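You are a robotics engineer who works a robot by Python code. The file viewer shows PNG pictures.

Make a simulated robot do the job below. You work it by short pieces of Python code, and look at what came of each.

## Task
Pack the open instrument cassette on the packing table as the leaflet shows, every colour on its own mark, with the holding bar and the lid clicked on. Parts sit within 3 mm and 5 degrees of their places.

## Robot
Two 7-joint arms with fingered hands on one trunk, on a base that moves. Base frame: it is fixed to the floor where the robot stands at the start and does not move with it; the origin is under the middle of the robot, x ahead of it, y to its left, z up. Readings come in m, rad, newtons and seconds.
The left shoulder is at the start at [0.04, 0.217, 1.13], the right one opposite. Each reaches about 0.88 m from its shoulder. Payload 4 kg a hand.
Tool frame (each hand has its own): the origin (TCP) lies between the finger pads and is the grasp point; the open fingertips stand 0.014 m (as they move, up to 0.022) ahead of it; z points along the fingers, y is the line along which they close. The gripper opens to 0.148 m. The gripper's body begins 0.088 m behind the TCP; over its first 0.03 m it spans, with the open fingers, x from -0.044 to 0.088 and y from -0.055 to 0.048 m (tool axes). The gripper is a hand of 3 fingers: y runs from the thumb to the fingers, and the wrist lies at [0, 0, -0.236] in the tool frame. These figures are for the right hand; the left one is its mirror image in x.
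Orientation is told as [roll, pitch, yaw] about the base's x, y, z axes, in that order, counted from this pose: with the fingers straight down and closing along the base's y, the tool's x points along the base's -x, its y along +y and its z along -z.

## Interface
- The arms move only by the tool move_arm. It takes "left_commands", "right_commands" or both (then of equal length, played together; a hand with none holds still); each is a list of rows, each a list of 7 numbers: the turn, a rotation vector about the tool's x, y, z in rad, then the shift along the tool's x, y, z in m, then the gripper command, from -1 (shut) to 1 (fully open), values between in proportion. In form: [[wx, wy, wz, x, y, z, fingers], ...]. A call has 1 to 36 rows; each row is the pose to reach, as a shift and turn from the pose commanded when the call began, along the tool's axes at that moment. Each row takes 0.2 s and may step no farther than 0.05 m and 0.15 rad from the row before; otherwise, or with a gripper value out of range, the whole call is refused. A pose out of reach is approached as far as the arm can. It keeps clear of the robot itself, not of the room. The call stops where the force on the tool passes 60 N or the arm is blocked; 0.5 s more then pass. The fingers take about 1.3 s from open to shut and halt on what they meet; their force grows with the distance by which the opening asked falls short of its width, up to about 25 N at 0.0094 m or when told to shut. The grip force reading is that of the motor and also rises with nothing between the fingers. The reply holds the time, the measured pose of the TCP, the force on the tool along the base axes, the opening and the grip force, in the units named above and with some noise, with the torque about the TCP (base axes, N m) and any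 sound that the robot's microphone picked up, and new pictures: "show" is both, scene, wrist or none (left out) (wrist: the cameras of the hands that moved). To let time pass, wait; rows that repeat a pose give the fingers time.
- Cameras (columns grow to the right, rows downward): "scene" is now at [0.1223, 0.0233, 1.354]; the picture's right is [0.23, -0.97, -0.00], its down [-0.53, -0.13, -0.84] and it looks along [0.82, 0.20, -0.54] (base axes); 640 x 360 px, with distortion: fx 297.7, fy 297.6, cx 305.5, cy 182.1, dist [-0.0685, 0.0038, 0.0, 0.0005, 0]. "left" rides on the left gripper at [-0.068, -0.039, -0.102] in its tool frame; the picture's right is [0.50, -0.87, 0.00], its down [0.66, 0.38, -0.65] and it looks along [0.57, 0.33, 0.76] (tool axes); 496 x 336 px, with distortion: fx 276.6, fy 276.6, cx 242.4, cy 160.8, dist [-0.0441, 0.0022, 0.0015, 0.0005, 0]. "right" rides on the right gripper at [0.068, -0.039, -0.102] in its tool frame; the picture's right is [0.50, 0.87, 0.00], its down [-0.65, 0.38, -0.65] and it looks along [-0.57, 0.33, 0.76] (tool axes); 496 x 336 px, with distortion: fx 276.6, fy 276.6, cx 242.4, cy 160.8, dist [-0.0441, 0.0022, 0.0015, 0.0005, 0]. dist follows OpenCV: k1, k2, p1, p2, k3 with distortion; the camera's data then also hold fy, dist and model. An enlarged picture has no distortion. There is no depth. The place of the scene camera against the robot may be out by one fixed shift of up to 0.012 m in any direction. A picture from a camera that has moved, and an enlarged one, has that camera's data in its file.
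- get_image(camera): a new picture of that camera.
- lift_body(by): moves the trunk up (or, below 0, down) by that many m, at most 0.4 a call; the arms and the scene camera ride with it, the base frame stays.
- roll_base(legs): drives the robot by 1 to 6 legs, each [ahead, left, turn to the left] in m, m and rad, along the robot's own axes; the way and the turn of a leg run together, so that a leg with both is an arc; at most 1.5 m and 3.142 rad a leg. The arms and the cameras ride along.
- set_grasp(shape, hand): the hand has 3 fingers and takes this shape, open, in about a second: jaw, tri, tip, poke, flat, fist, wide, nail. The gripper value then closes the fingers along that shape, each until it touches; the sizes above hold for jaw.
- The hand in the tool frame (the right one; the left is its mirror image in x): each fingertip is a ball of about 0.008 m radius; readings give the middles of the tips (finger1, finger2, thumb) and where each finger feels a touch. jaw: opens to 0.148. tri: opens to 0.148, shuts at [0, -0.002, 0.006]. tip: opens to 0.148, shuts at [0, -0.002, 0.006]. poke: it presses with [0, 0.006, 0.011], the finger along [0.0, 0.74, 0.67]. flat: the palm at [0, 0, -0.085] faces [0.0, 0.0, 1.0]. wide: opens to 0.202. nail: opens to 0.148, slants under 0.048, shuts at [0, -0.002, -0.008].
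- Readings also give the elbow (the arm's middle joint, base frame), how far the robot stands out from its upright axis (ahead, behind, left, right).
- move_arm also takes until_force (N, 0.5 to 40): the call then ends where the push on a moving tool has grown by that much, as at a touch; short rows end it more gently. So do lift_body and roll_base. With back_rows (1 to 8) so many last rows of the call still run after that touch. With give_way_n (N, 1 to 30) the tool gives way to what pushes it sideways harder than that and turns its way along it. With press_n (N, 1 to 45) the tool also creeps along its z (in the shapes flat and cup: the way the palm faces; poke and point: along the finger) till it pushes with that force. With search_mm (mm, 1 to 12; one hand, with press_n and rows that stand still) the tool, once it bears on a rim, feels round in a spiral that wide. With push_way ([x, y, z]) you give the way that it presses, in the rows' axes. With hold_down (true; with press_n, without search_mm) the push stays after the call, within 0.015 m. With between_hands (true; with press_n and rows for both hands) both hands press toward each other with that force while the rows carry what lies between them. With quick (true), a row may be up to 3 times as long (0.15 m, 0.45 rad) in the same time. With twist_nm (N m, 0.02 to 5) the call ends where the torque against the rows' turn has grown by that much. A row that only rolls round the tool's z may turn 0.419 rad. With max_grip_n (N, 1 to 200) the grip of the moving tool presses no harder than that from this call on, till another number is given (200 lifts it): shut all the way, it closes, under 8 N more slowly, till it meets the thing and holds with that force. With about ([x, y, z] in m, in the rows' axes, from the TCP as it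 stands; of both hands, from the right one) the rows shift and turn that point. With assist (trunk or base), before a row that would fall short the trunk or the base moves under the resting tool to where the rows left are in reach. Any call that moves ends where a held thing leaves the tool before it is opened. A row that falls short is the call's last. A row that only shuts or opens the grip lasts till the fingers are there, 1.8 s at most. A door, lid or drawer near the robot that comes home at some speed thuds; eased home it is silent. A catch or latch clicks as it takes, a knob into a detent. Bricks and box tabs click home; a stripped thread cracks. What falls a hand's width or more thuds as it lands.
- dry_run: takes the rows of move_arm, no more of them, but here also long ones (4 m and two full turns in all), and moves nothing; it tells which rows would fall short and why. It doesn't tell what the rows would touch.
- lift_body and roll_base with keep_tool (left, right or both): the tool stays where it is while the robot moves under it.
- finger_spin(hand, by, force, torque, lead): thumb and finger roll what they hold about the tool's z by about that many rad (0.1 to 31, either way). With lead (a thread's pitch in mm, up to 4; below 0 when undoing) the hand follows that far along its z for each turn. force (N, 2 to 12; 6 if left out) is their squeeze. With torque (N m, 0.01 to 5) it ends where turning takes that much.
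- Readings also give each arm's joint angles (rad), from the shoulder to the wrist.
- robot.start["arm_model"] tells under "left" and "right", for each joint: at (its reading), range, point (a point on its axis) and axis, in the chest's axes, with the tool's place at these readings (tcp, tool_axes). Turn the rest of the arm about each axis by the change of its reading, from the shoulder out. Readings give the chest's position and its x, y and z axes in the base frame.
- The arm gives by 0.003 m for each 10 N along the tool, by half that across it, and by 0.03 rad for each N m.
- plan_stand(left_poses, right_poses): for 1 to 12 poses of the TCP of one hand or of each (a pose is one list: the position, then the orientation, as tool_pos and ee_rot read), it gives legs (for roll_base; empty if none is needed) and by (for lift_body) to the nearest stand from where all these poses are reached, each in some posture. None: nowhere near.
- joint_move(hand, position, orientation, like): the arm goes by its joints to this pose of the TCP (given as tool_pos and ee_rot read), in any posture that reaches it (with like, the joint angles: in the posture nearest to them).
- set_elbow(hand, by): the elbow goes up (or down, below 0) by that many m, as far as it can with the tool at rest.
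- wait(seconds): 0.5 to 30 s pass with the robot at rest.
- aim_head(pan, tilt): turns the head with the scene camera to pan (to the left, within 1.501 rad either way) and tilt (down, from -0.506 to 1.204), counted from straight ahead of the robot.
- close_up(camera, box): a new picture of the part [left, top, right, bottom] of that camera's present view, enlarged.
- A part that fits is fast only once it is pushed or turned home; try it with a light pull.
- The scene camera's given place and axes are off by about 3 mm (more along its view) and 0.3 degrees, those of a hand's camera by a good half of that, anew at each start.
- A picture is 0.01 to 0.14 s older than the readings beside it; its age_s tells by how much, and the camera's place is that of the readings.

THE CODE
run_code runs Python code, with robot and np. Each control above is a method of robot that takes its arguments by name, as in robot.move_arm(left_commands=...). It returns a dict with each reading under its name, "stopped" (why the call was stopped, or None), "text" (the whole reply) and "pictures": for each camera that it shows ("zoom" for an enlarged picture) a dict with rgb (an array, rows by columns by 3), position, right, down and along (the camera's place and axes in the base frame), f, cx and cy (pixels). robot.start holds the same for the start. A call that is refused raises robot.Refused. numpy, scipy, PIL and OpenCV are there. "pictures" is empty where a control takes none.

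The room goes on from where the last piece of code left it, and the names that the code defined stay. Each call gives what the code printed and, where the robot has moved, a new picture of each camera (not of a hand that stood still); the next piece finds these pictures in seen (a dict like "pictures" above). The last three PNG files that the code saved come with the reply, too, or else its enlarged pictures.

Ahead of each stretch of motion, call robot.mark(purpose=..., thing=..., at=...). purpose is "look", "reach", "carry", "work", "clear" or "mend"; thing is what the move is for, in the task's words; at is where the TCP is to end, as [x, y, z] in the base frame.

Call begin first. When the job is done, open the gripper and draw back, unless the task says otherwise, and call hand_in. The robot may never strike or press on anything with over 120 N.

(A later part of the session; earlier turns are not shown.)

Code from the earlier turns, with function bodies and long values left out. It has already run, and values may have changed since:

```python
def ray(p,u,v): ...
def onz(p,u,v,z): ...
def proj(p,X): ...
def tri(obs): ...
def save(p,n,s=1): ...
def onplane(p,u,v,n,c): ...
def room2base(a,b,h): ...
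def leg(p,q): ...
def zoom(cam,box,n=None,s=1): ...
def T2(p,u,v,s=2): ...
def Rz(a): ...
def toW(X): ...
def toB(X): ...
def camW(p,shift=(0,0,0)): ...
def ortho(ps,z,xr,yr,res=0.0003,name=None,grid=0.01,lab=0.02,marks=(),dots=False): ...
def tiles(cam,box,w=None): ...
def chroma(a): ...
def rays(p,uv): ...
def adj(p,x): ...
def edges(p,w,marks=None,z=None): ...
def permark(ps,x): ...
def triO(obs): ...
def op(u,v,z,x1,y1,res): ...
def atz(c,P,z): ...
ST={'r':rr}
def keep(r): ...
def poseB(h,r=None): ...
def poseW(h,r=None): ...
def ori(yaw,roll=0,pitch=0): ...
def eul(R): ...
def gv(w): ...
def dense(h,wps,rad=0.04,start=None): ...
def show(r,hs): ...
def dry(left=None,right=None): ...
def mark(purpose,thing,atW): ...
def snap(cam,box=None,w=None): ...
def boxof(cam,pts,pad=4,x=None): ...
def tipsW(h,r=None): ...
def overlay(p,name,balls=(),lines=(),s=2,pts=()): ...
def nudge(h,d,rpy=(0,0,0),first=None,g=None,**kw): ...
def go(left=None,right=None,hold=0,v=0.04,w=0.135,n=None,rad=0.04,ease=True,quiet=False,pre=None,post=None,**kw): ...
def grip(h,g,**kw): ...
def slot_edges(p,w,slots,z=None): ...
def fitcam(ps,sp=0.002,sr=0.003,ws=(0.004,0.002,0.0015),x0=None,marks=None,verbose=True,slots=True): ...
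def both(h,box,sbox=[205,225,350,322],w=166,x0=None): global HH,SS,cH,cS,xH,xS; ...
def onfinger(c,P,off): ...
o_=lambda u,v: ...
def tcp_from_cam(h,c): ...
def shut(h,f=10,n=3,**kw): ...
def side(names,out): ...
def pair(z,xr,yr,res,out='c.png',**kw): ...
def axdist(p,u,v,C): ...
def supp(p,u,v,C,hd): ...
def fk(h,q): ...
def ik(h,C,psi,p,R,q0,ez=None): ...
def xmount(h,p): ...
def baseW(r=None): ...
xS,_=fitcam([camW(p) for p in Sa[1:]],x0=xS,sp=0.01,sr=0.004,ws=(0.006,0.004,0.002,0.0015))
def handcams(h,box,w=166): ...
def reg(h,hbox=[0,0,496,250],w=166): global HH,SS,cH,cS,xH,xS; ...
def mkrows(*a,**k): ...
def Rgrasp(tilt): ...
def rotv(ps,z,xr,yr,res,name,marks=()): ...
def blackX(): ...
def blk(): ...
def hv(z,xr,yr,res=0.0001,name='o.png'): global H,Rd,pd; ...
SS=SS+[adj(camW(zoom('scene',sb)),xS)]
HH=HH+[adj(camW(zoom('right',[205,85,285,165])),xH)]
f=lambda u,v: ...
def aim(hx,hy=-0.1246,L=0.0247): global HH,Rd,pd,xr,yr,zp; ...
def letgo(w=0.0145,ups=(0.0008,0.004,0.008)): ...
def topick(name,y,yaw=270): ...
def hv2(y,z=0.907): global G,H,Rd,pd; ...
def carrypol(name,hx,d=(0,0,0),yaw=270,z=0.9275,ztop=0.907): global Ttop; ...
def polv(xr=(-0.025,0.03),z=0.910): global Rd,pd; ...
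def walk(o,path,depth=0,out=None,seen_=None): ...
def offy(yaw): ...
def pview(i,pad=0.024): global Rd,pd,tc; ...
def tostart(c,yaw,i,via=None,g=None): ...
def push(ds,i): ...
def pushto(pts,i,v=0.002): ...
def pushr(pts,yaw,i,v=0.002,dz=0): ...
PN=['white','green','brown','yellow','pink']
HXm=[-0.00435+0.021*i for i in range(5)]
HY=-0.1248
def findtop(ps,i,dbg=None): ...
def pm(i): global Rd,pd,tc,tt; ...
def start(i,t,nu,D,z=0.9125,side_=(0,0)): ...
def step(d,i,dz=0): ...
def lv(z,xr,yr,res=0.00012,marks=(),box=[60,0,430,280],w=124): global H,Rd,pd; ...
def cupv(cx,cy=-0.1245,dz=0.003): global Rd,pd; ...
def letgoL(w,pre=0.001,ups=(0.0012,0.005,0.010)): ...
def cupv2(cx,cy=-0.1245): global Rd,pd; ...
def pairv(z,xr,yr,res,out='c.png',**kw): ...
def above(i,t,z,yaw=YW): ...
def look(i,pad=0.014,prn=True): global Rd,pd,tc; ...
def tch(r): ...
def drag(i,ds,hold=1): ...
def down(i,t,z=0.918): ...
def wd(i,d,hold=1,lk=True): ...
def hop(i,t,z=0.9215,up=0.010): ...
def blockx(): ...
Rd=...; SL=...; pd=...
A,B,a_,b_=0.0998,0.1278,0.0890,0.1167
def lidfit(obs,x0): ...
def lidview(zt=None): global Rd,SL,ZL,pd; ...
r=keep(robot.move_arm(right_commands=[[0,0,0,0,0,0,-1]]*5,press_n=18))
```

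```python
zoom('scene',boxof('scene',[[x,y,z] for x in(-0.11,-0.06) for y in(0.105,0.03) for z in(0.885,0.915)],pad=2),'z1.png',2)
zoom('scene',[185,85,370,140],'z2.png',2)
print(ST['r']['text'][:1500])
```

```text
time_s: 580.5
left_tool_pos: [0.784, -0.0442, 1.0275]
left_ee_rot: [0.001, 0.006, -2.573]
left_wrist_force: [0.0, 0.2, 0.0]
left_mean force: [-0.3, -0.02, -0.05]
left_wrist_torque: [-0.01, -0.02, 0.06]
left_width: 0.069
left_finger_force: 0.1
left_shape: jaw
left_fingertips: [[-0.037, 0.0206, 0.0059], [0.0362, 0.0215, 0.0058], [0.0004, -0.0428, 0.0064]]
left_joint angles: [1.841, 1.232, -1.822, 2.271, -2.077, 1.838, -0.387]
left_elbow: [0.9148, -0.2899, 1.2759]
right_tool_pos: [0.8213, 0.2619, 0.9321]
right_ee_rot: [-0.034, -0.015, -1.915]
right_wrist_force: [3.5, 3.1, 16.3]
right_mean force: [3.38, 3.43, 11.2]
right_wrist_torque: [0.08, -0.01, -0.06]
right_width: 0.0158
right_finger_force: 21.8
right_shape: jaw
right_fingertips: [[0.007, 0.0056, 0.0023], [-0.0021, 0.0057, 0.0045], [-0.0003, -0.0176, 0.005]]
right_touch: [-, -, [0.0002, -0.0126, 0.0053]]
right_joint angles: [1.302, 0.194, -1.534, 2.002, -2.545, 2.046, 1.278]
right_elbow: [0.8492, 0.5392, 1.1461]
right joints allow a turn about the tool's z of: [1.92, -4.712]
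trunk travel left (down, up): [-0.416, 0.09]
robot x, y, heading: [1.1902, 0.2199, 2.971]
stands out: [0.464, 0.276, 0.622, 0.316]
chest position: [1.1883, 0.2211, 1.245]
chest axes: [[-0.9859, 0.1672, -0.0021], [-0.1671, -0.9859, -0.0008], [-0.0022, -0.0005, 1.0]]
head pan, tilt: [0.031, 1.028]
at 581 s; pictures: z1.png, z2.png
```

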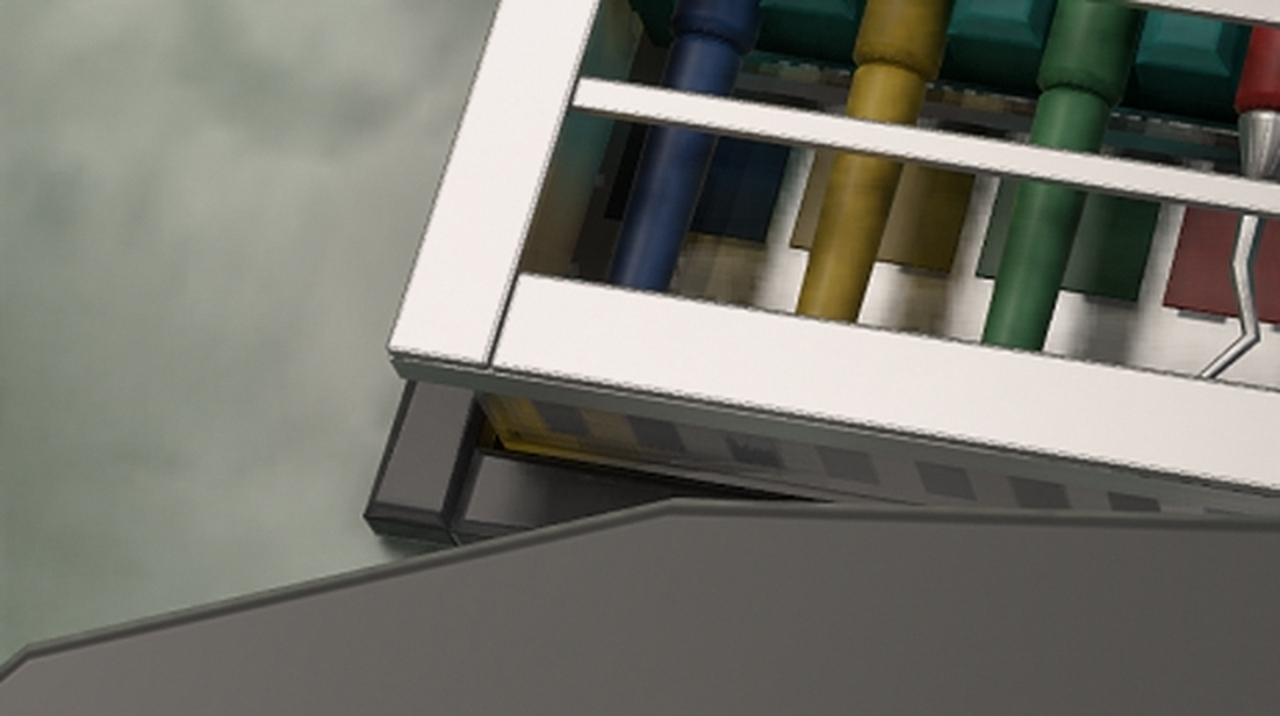

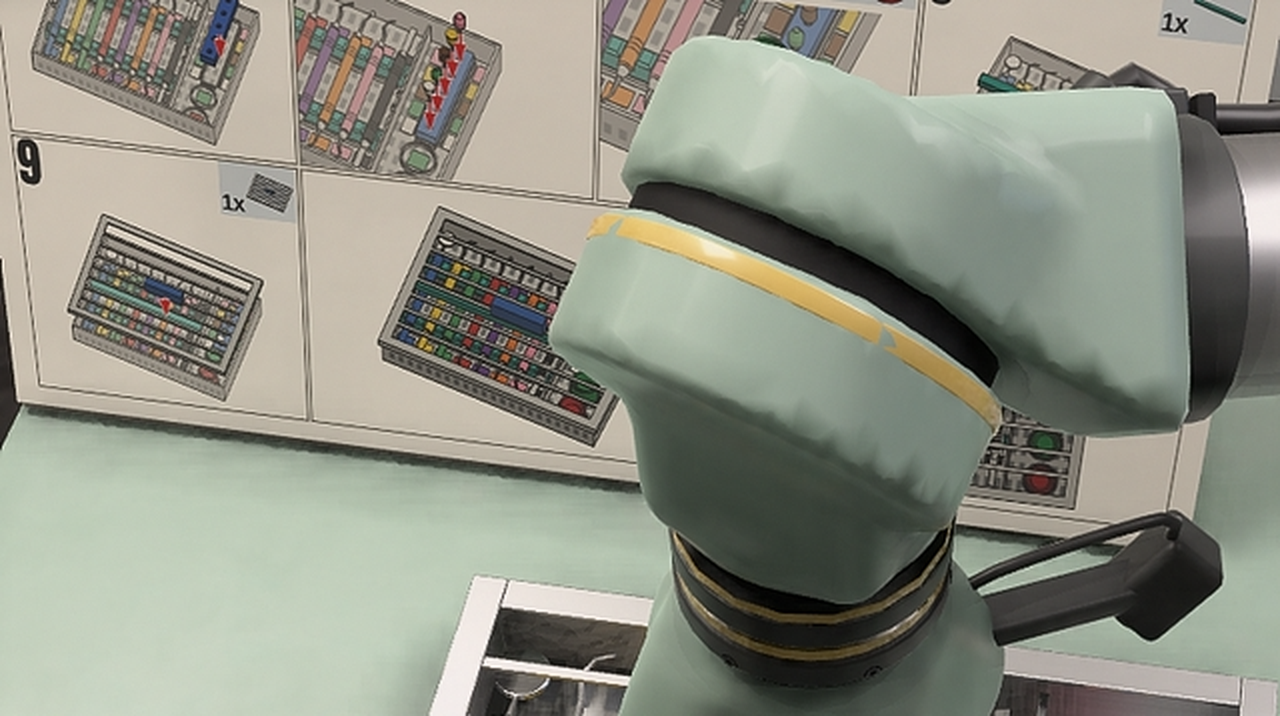

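```python
p0,R0=poseW('right');dd=R0.T@np.array([-0.0004,-0.0008,0])
r=keep(robot.move_arm(right_commands=[[0,0,0,*map(float,dd),-1]]*7,press_n=28,give_way_n=2));show(r,['right'])
print([l for l in r['text'].split('\n') if 'heard' in l])
lidview(0.9145)
```

```text
t 582.1 stopped: None
  right W mm [ -5.4 -32.1 929.4] rpy [-2.41 -1.15 87.94] F [-1.  -3.7 26. ] w 0.0163 grip 22.3 q [1.299, 0.201, -1.538, 2.009, -2.553, 2.04, 1.281]
    tips [[0.0077, 0.0067, 0.0029], [-0.0021, 0.0057, 0.0045], [0.0, -0.0169, 0.0052]]
  | left_mean force: [0.12, 0.02, 0.02]
  | right_mean force: [3.11, 3.2, 23.2]
  | right_touch: [-, -, [0.0, -0.013, 0.0049]]
  | right joints allow a turn about the tool's z of: [1.92, -4.887]
  | heard: snap
['heard: snap']
edges 331 inl 302 rms mm 0.136 shift mm [-6.73  2.04  0.06] rot deg [ 0.043  0.067 -0.207] bias 0.04
edges 207 inl 164 rms mm 0.121 shift mm [-1.76  2.55 -2.46] rot deg [0.067 0.316 0.05 ] bias -0.04
derived tcp [ -7.6 -29.4 927.5] [-2.03 -1.13 87.99] dx [-0.9 -0.6  0.4] cS [-0.2817 -0.086   1.4292] cH [ 0.0253 -0.1006  1.0294]
plane 0.9145
at 582 s; pictures: scene, c.png, d.png
```

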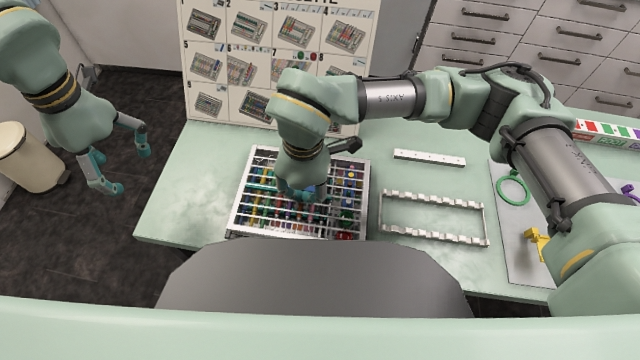

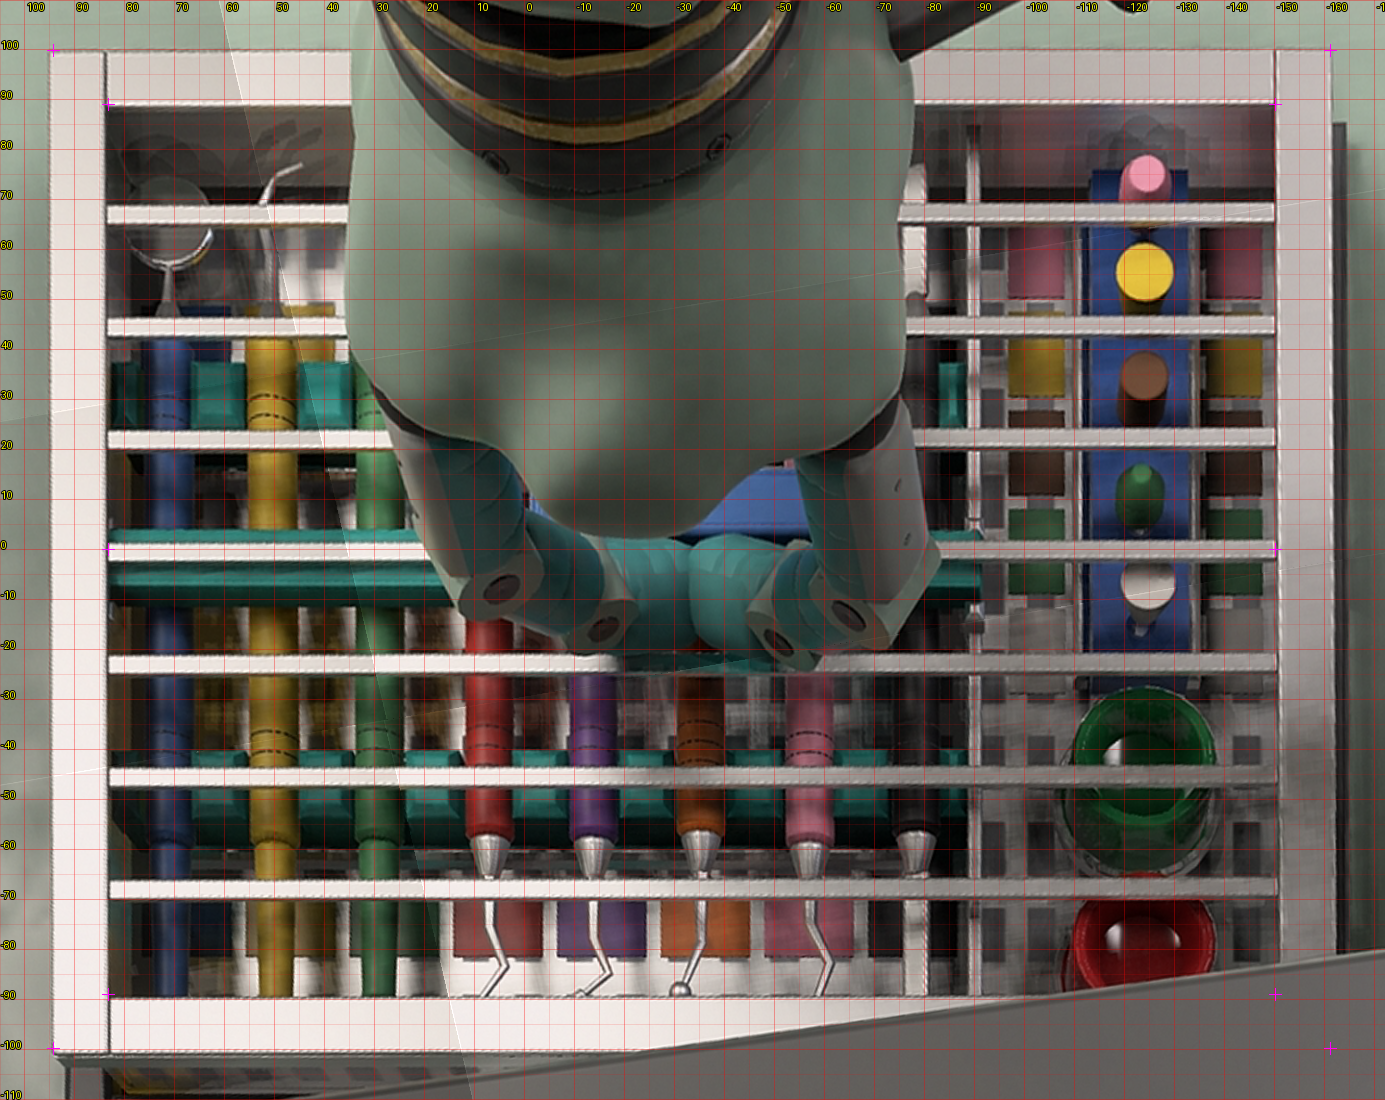

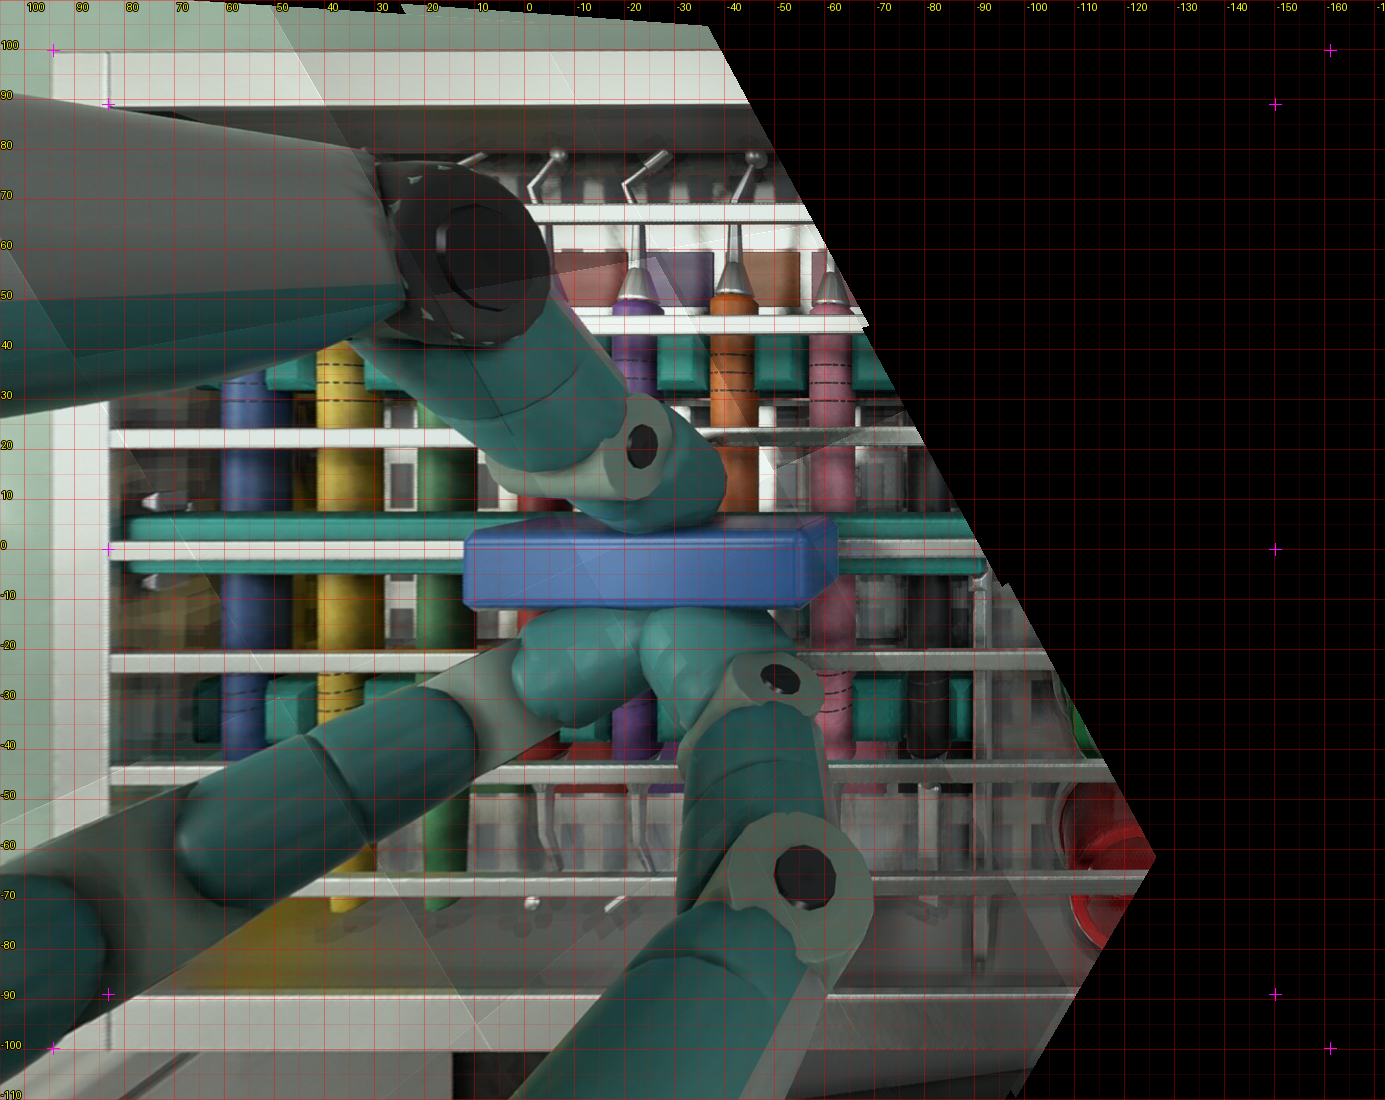

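```python
r=keep(robot.move_arm(right_commands=[[0,0,0,0,0,0,-1]]*5,press_n=1,max_grip_n=8));show(r,['right'])
```

```text
t 583.6 stopped: None
  right W mm [ -6.4 -33.9 931.4] rpy [-1.89 -0.92 88.06] F [1.5 3.1 0.3] w 0.015 grip 8.3 q [1.304, 0.201, -1.536, 2.018, -2.545, 2.047, 1.283]
    tips [[0.0077, 0.0069, 0.0027], [-0.003, 0.007, 0.0049], [-0.0002, -0.019, 0.0059]]
  | left_mean force: [0.03, 0.05, -0.1]
  | right_mean force: [0.12, -0.71, 6.45]
  | right_touch: [-, [-0.0011, 0.0035, 0.0045], [-0.0005, -0.0128, 0.006]]
  | right joints allow a turn about the tool's z of: [1.92, -4.712]
at 584 s; pictures: scene
```

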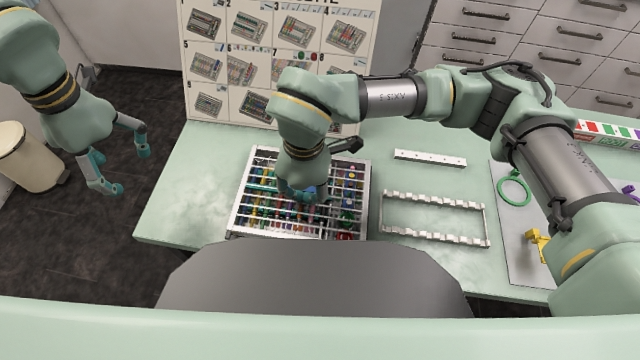

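```python
r=nudge('right',[0.2,0.5,1.5],v=0.001,hold=3,max_grip_n=3.5);tch(r)
lidview(0.9145)
```

```text
t 585.1 stopped: None
  right W mm [ -6.7 -33.7 931.9] rpy [-1.89 -0.8  88.06] F [2.  0.9 1.1] w 0.0147 grip 3.4 q [1.306, 0.201, -1.534, 2.019, -2.543, 2.049, 1.285]
    tips [[0.01, 0.0072, 0.0039], [-0.004, 0.0076, 0.0048], [-0.0002, -0.019, 0.0059]]
  | left_mean force: [0.15, -0.3, -0.43]
  | right_mean force: [-1.98, -1.65, 0.65]
  | right_touch: [[0.0067, 0.0025, 0.004], [-0.0019, 0.0026, 0.0049], [0.0002, -0.0147, 0.0058]]
  | right joints allow a turn about the tool's z of: [1.92, -4.712]
['right_mean force: [-1.98, -1.65, 0.65]', 'right_touch: [[0.0067, 0.0025, 0.004], [-0.0019, 0.0026, 0.0049], [0.0002, -0.0147, 0.0058]]']
edges 323 inl 291 rms mm 0.141 shift mm [-6.76  2.09 -0.02] rot deg [ 0.025  0.054 -0.201] bias 0.03
edges 224 inl 178 rms mm 0.123 shift mm [-2.21  2.33 -2.7 ] rot deg [0.08  0.33  0.032] bias -0.03
derived tcp [ -8.4 -30.3 930.1] [-1.64 -0.82 88.05] dx [-1.3 -0.8  0.2] cS [-0.2785 -0.0842  1.4288] cH [ 0.0252 -0.101   1.0322]
plane 0.9145
at 585 s; pictures: scene, c.png, d.png
```

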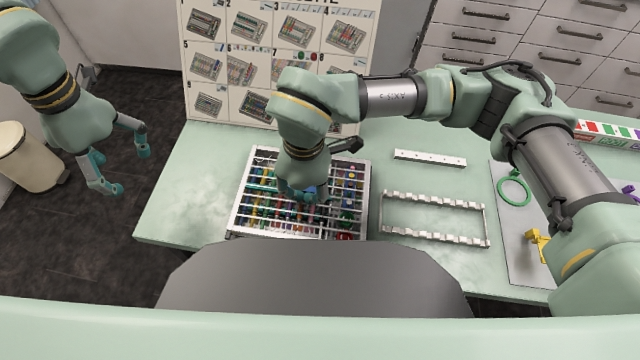

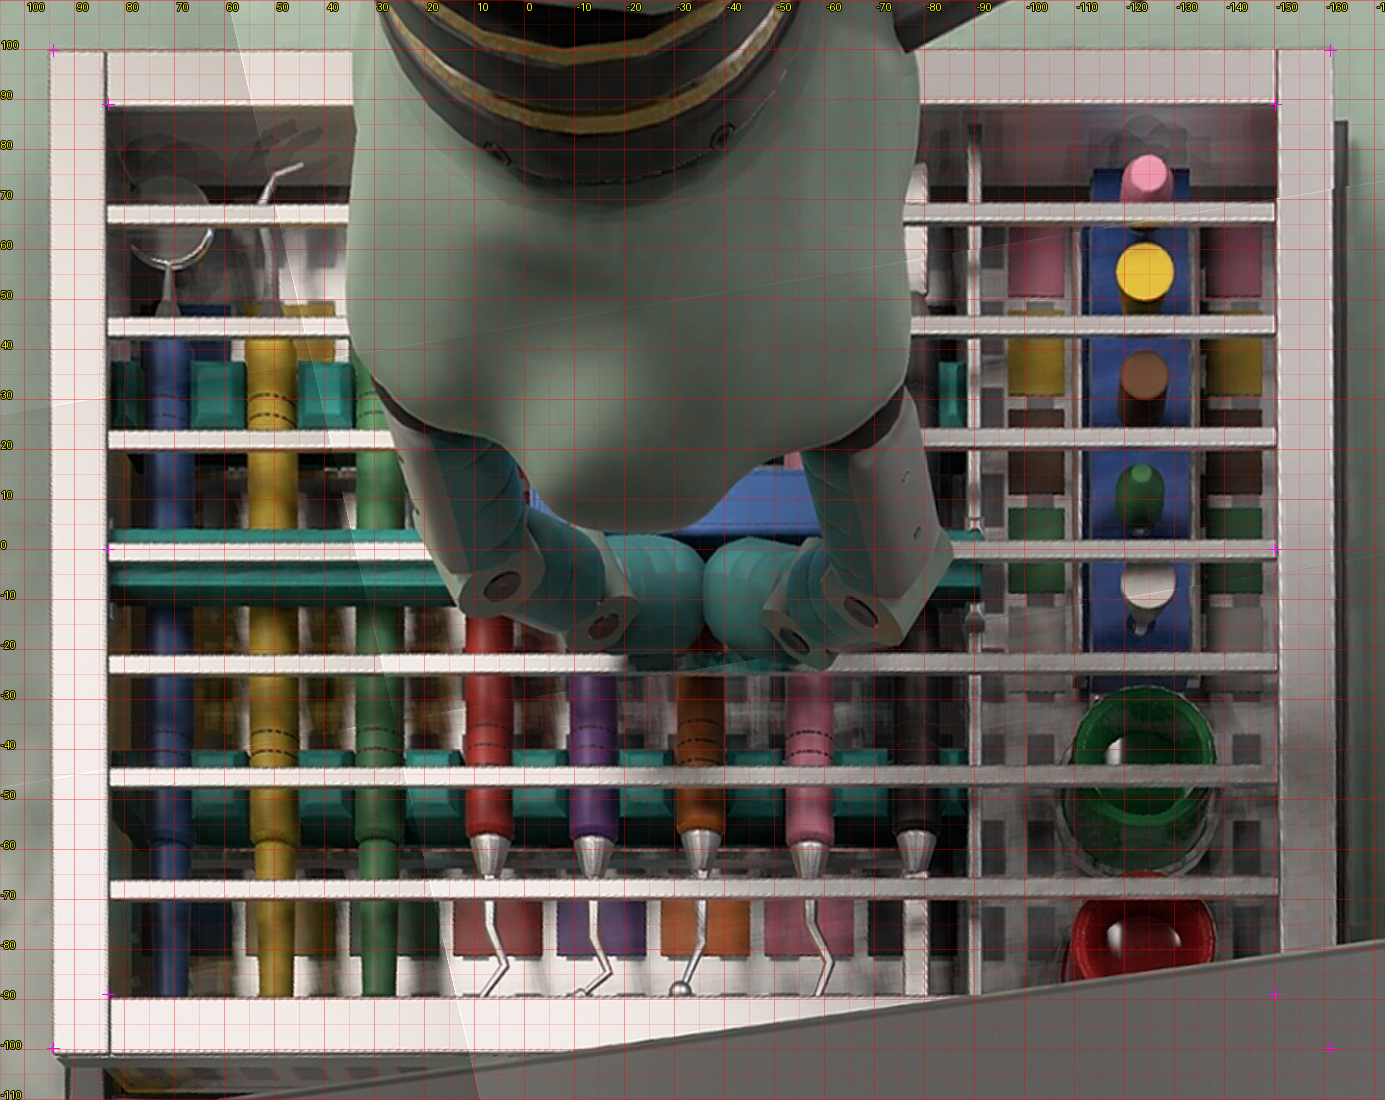

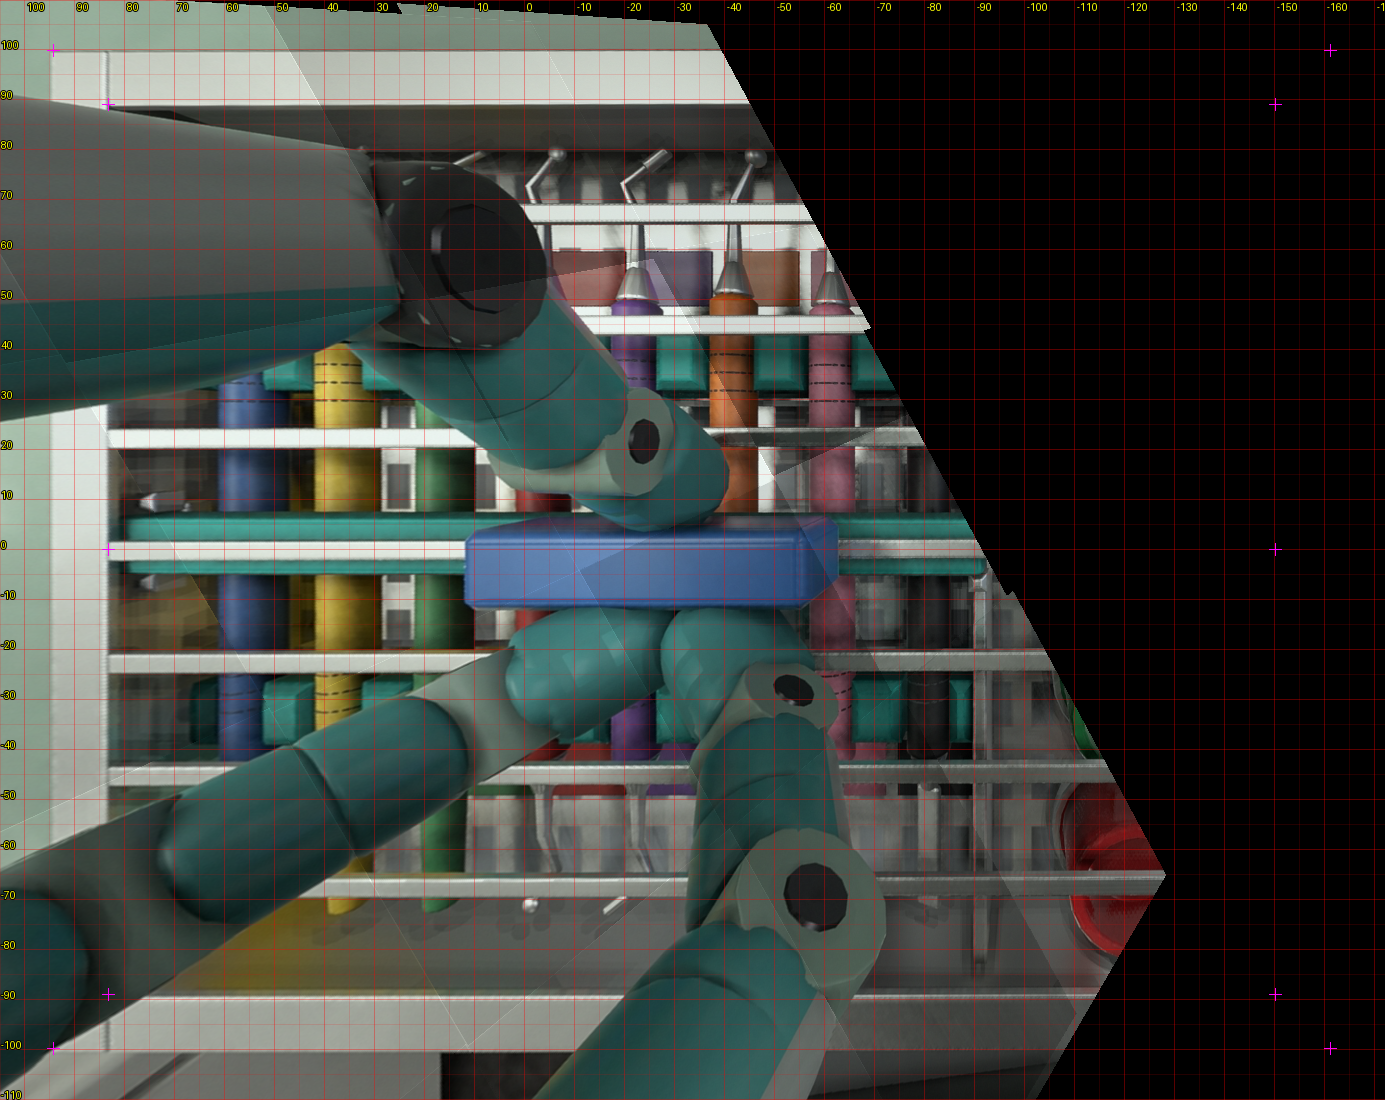

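```python
r=nudge('right',[0.2,0.0,2.3],v=0.001,hold=3);tch(r)
lidview(0.9145)
```

```text
t 586.8 stopped: None
  right W mm [ -6.8 -33.8 933.9] rpy [-1.78 -0.8  87.94] F [-0.1  1.4 -4.2] w 0.0145 grip 3.8 q [1.309, 0.201, -1.531, 2.018, -2.536, 2.051, 1.281]
    tips [[0.0123, 0.0063, 0.0045], [-0.004, 0.0076, 0.0048], [-0.0002, -0.019, 0.0059]]
  | left_mean force: [0.14, 0.4, 0.03]
  | right_mean force: [-0.51, -0.4, -4.11]
  | right_touch: [[0.0098, 0.001, 0.0043], [-0.0034, 0.0017, 0.0055], [-0.0004, -0.0131, 0.0067]]
  | right joints allow a turn about the tool's z of: [1.92, -4.712]
['right_mean force: [-0.51, -0.4, -4.11]', 'right_touch: [[0.0098, 0.001, 0.0043], [-0.0034, 0.0017, 0.0055], [-0.0004, -0.0131, 0.0067]]']
edges 335 inl 293 rms mm 0.138 shift mm [-6.62  2.31 -0.04] rot deg [ 0.015  0.063 -0.206] bias 0.03
edges 223 inl 174 rms mm 0.120 shift mm [-1.64  1.07 -2.74] rot deg [ 0.068  0.309 -0.006] bias -0.04
derived tcp [ -8.  -30.3 932.3] [-1.52 -0.8  88.04] dx [-0.7 -2.1  0.2] cS [-0.2782 -0.0843  1.4288] cH [ 0.0259 -0.101   1.0344]
plane 0.9145
at 587 s; pictures: scene, c.png, d.png
```

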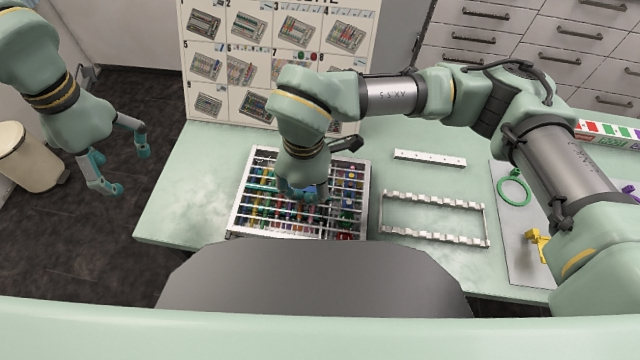

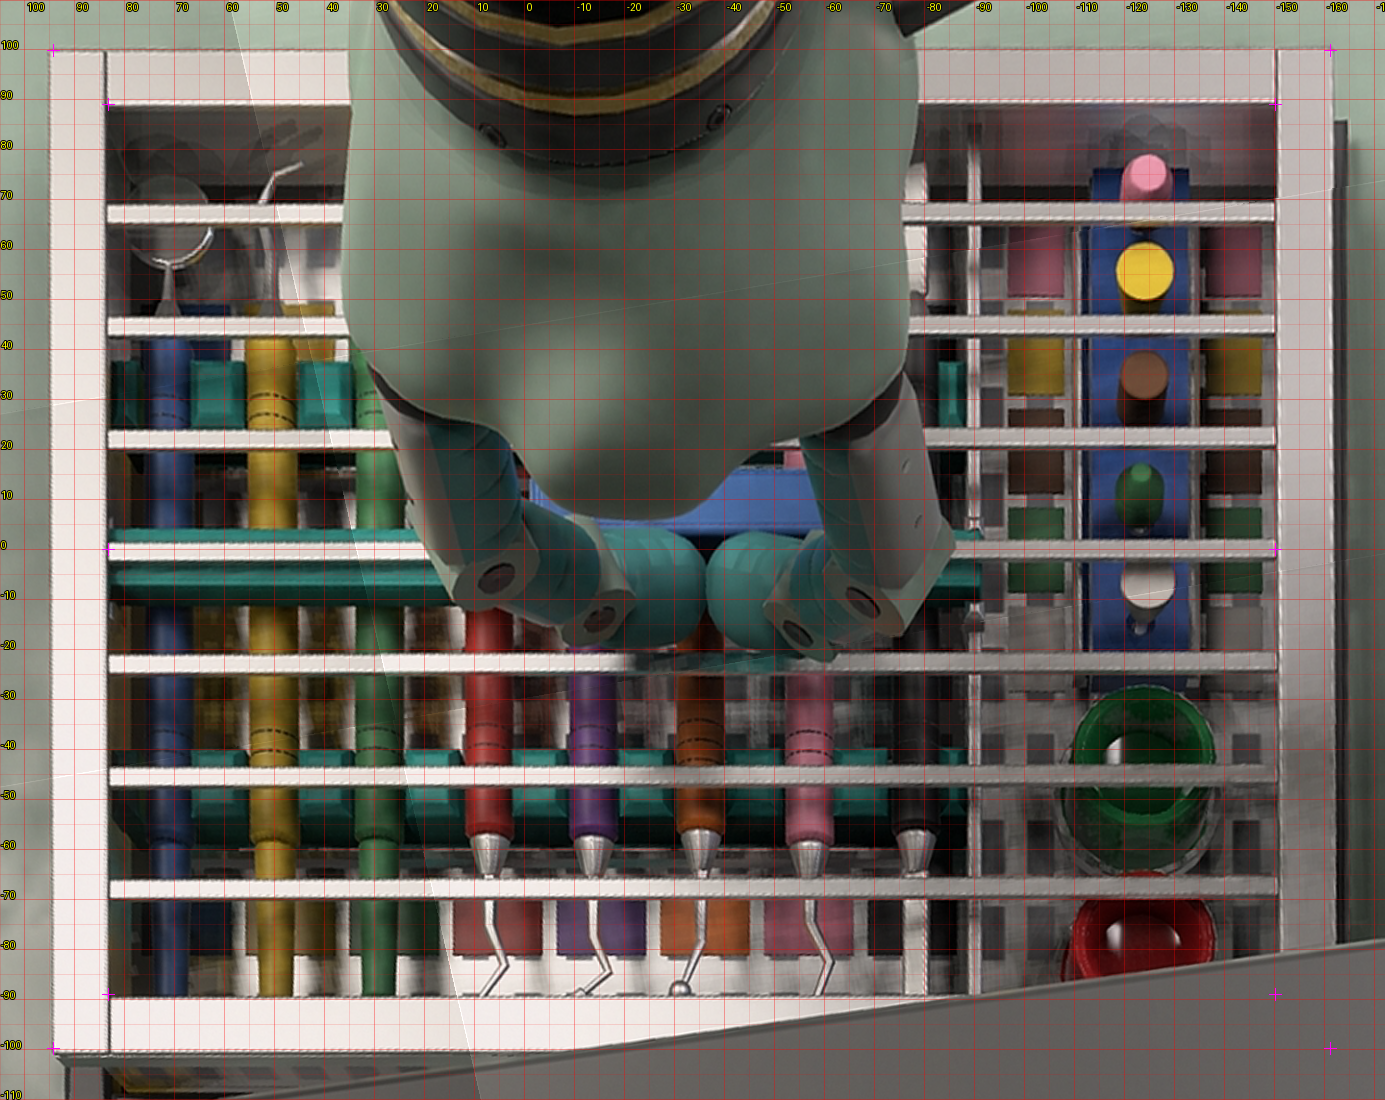

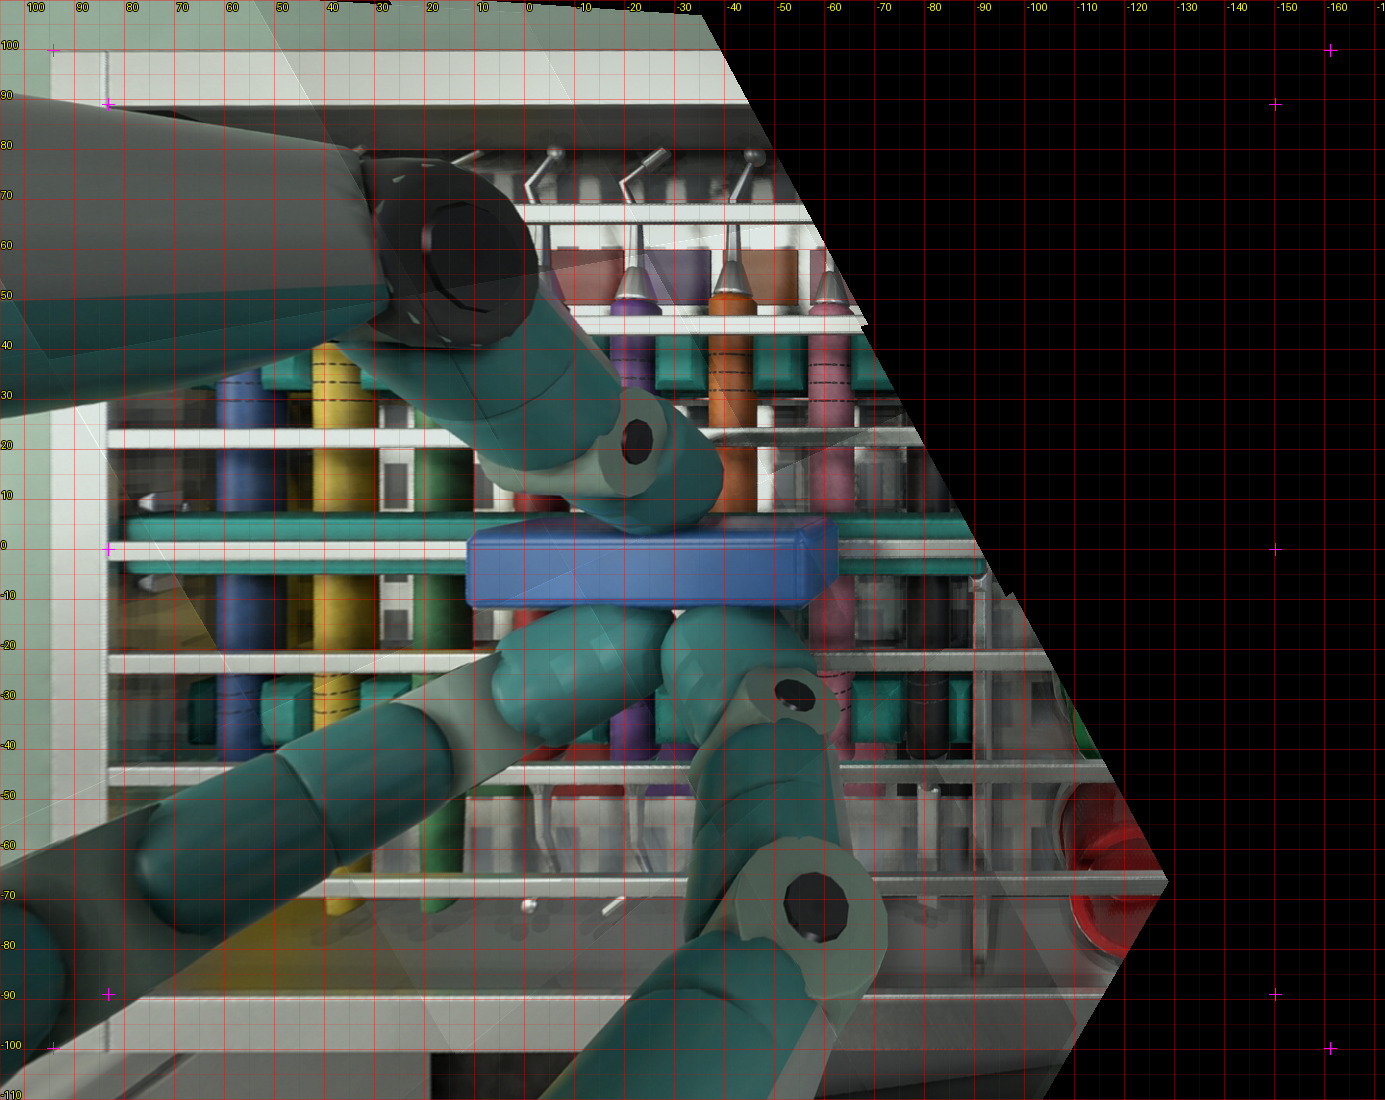

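```python
p0,R0=poseW('right');park=np.array([-0.02,-0.33,1.06])
mark('clear','lid',park)
wp=[(p0+[0,0,0.001],R0,gv(0.036)),(p0+[0,0,0.045],R0,gv(0.06)),(park,ori(90),gv(0.11))]
x=dry(right=wp)
if 'every row' in x['text']:
    r=go(right=wp,v=0.035,rad=0.02,pre={'right':gv(0.028)},max_grip_n=25)
    print([l for l in r['text'].split('\n') if 'heard' in l])
    reg(None);blockx()
    SL=[adj(camW(p),xS) for p in snap('scene',boxof('scene',[[x,y,0.915] for x in(-0.11,0.11) for y in(0.105,-0.172)],pad=2))]
    for i in range(5): print(PN[i],findtop(SS,i,'u%d.png'%i))
    side(['u%d.png'%i for i in range(5)],'c.png')
    ortho(SL,0.906,(-0.11,0.115),(-0.172,0.105),0.0002,'d.png',grid=None,marks=[(x,HY) for x in HXm])
```

```text
13 every row is in reach
right fingertips at the last pose, as now bent (base frame): [[0.934, 0.551, 1.057], [0.93, 0.536, 1.056], [0.906, 0.548, 1.055]]
t 591.1 stopped: None
  right W mm [ -19.1 -330.2 1060.1] rpy [ 0.11  0.   90.06] F [ 0.1 -0.1 -0.8] w 0.1097 grip 0.0 q [1.564, 1.124, -1.328, 2.464, -2.122, 2.126, 0.759]
    tips [[0.0553, 0.0326, 0.006], [-0.0535, 0.0309, 0.0062], [0.0, -0.0631, 0.0065]]
  | right joints allow a turn about the tool's z of: [2.618, -3.84]
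[]
edges 563 inl 510 rms mm 0.138 shift mm [-7.4   2.33 -0.56] rot deg [ 0.021 -0.015 -0.231] bias 0.04
block near top edge at -21.98
white (array([ 0.2, -0.2]), 59.29)
green (array([1. , 1.1]), 66.24)
brown (array([-0.2,  0.3]), 54.76)
yellow (array([0. , 0.2]), 64.01)
pink (array([-1.3, -0.4]), 54.78)
at 591 s; pictures: scene, right, d.png
```

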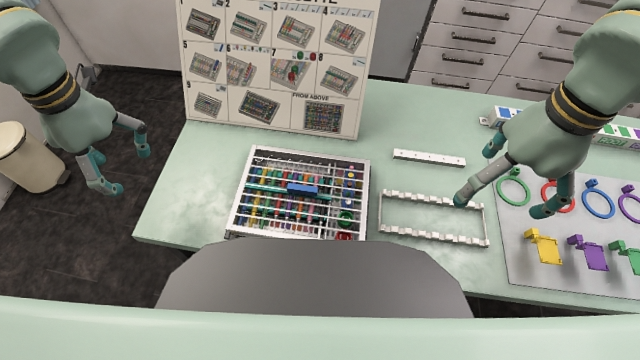

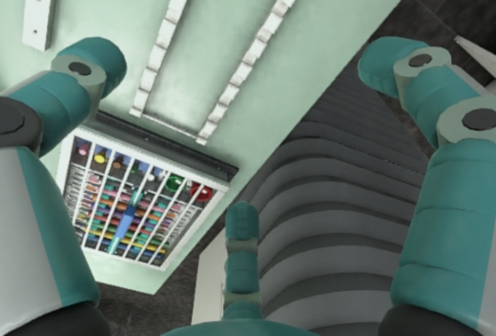

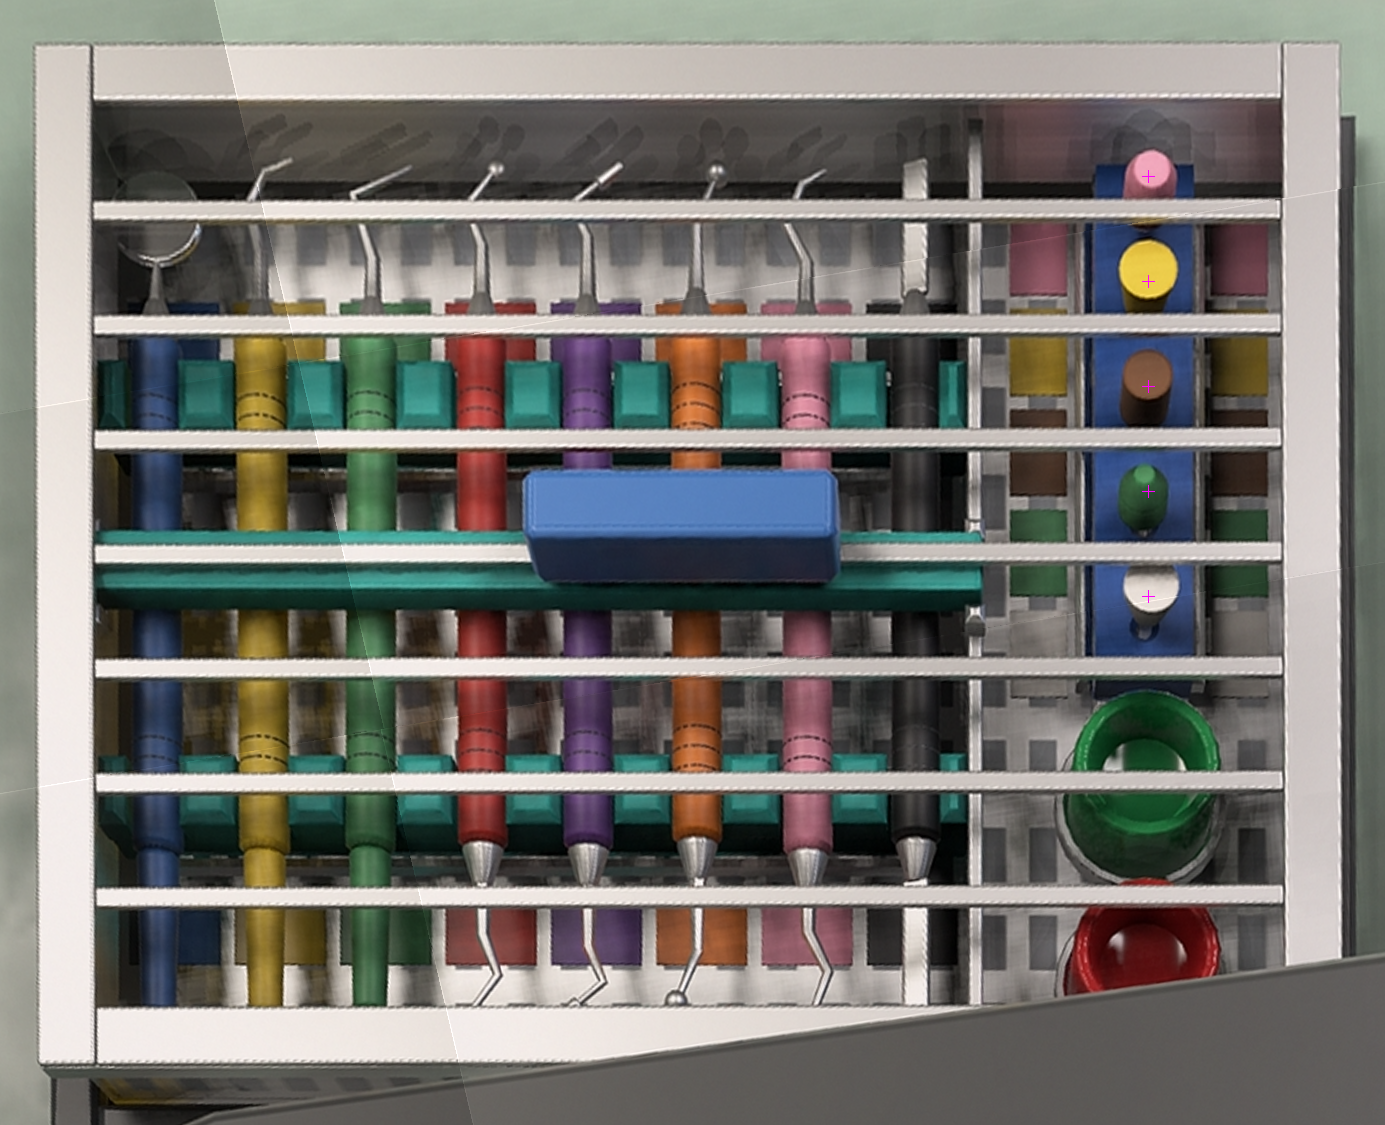

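```python
zoom('scene',[285,88,360,140],'z1.png',2)
zoom('right',[45,105,245,285],'z2.png',2)
zoom('scene',[110,60,640,330],'z3.png',2)
```

```text
at 591 s; pictures: z1.png, z2.png, z3.png
```

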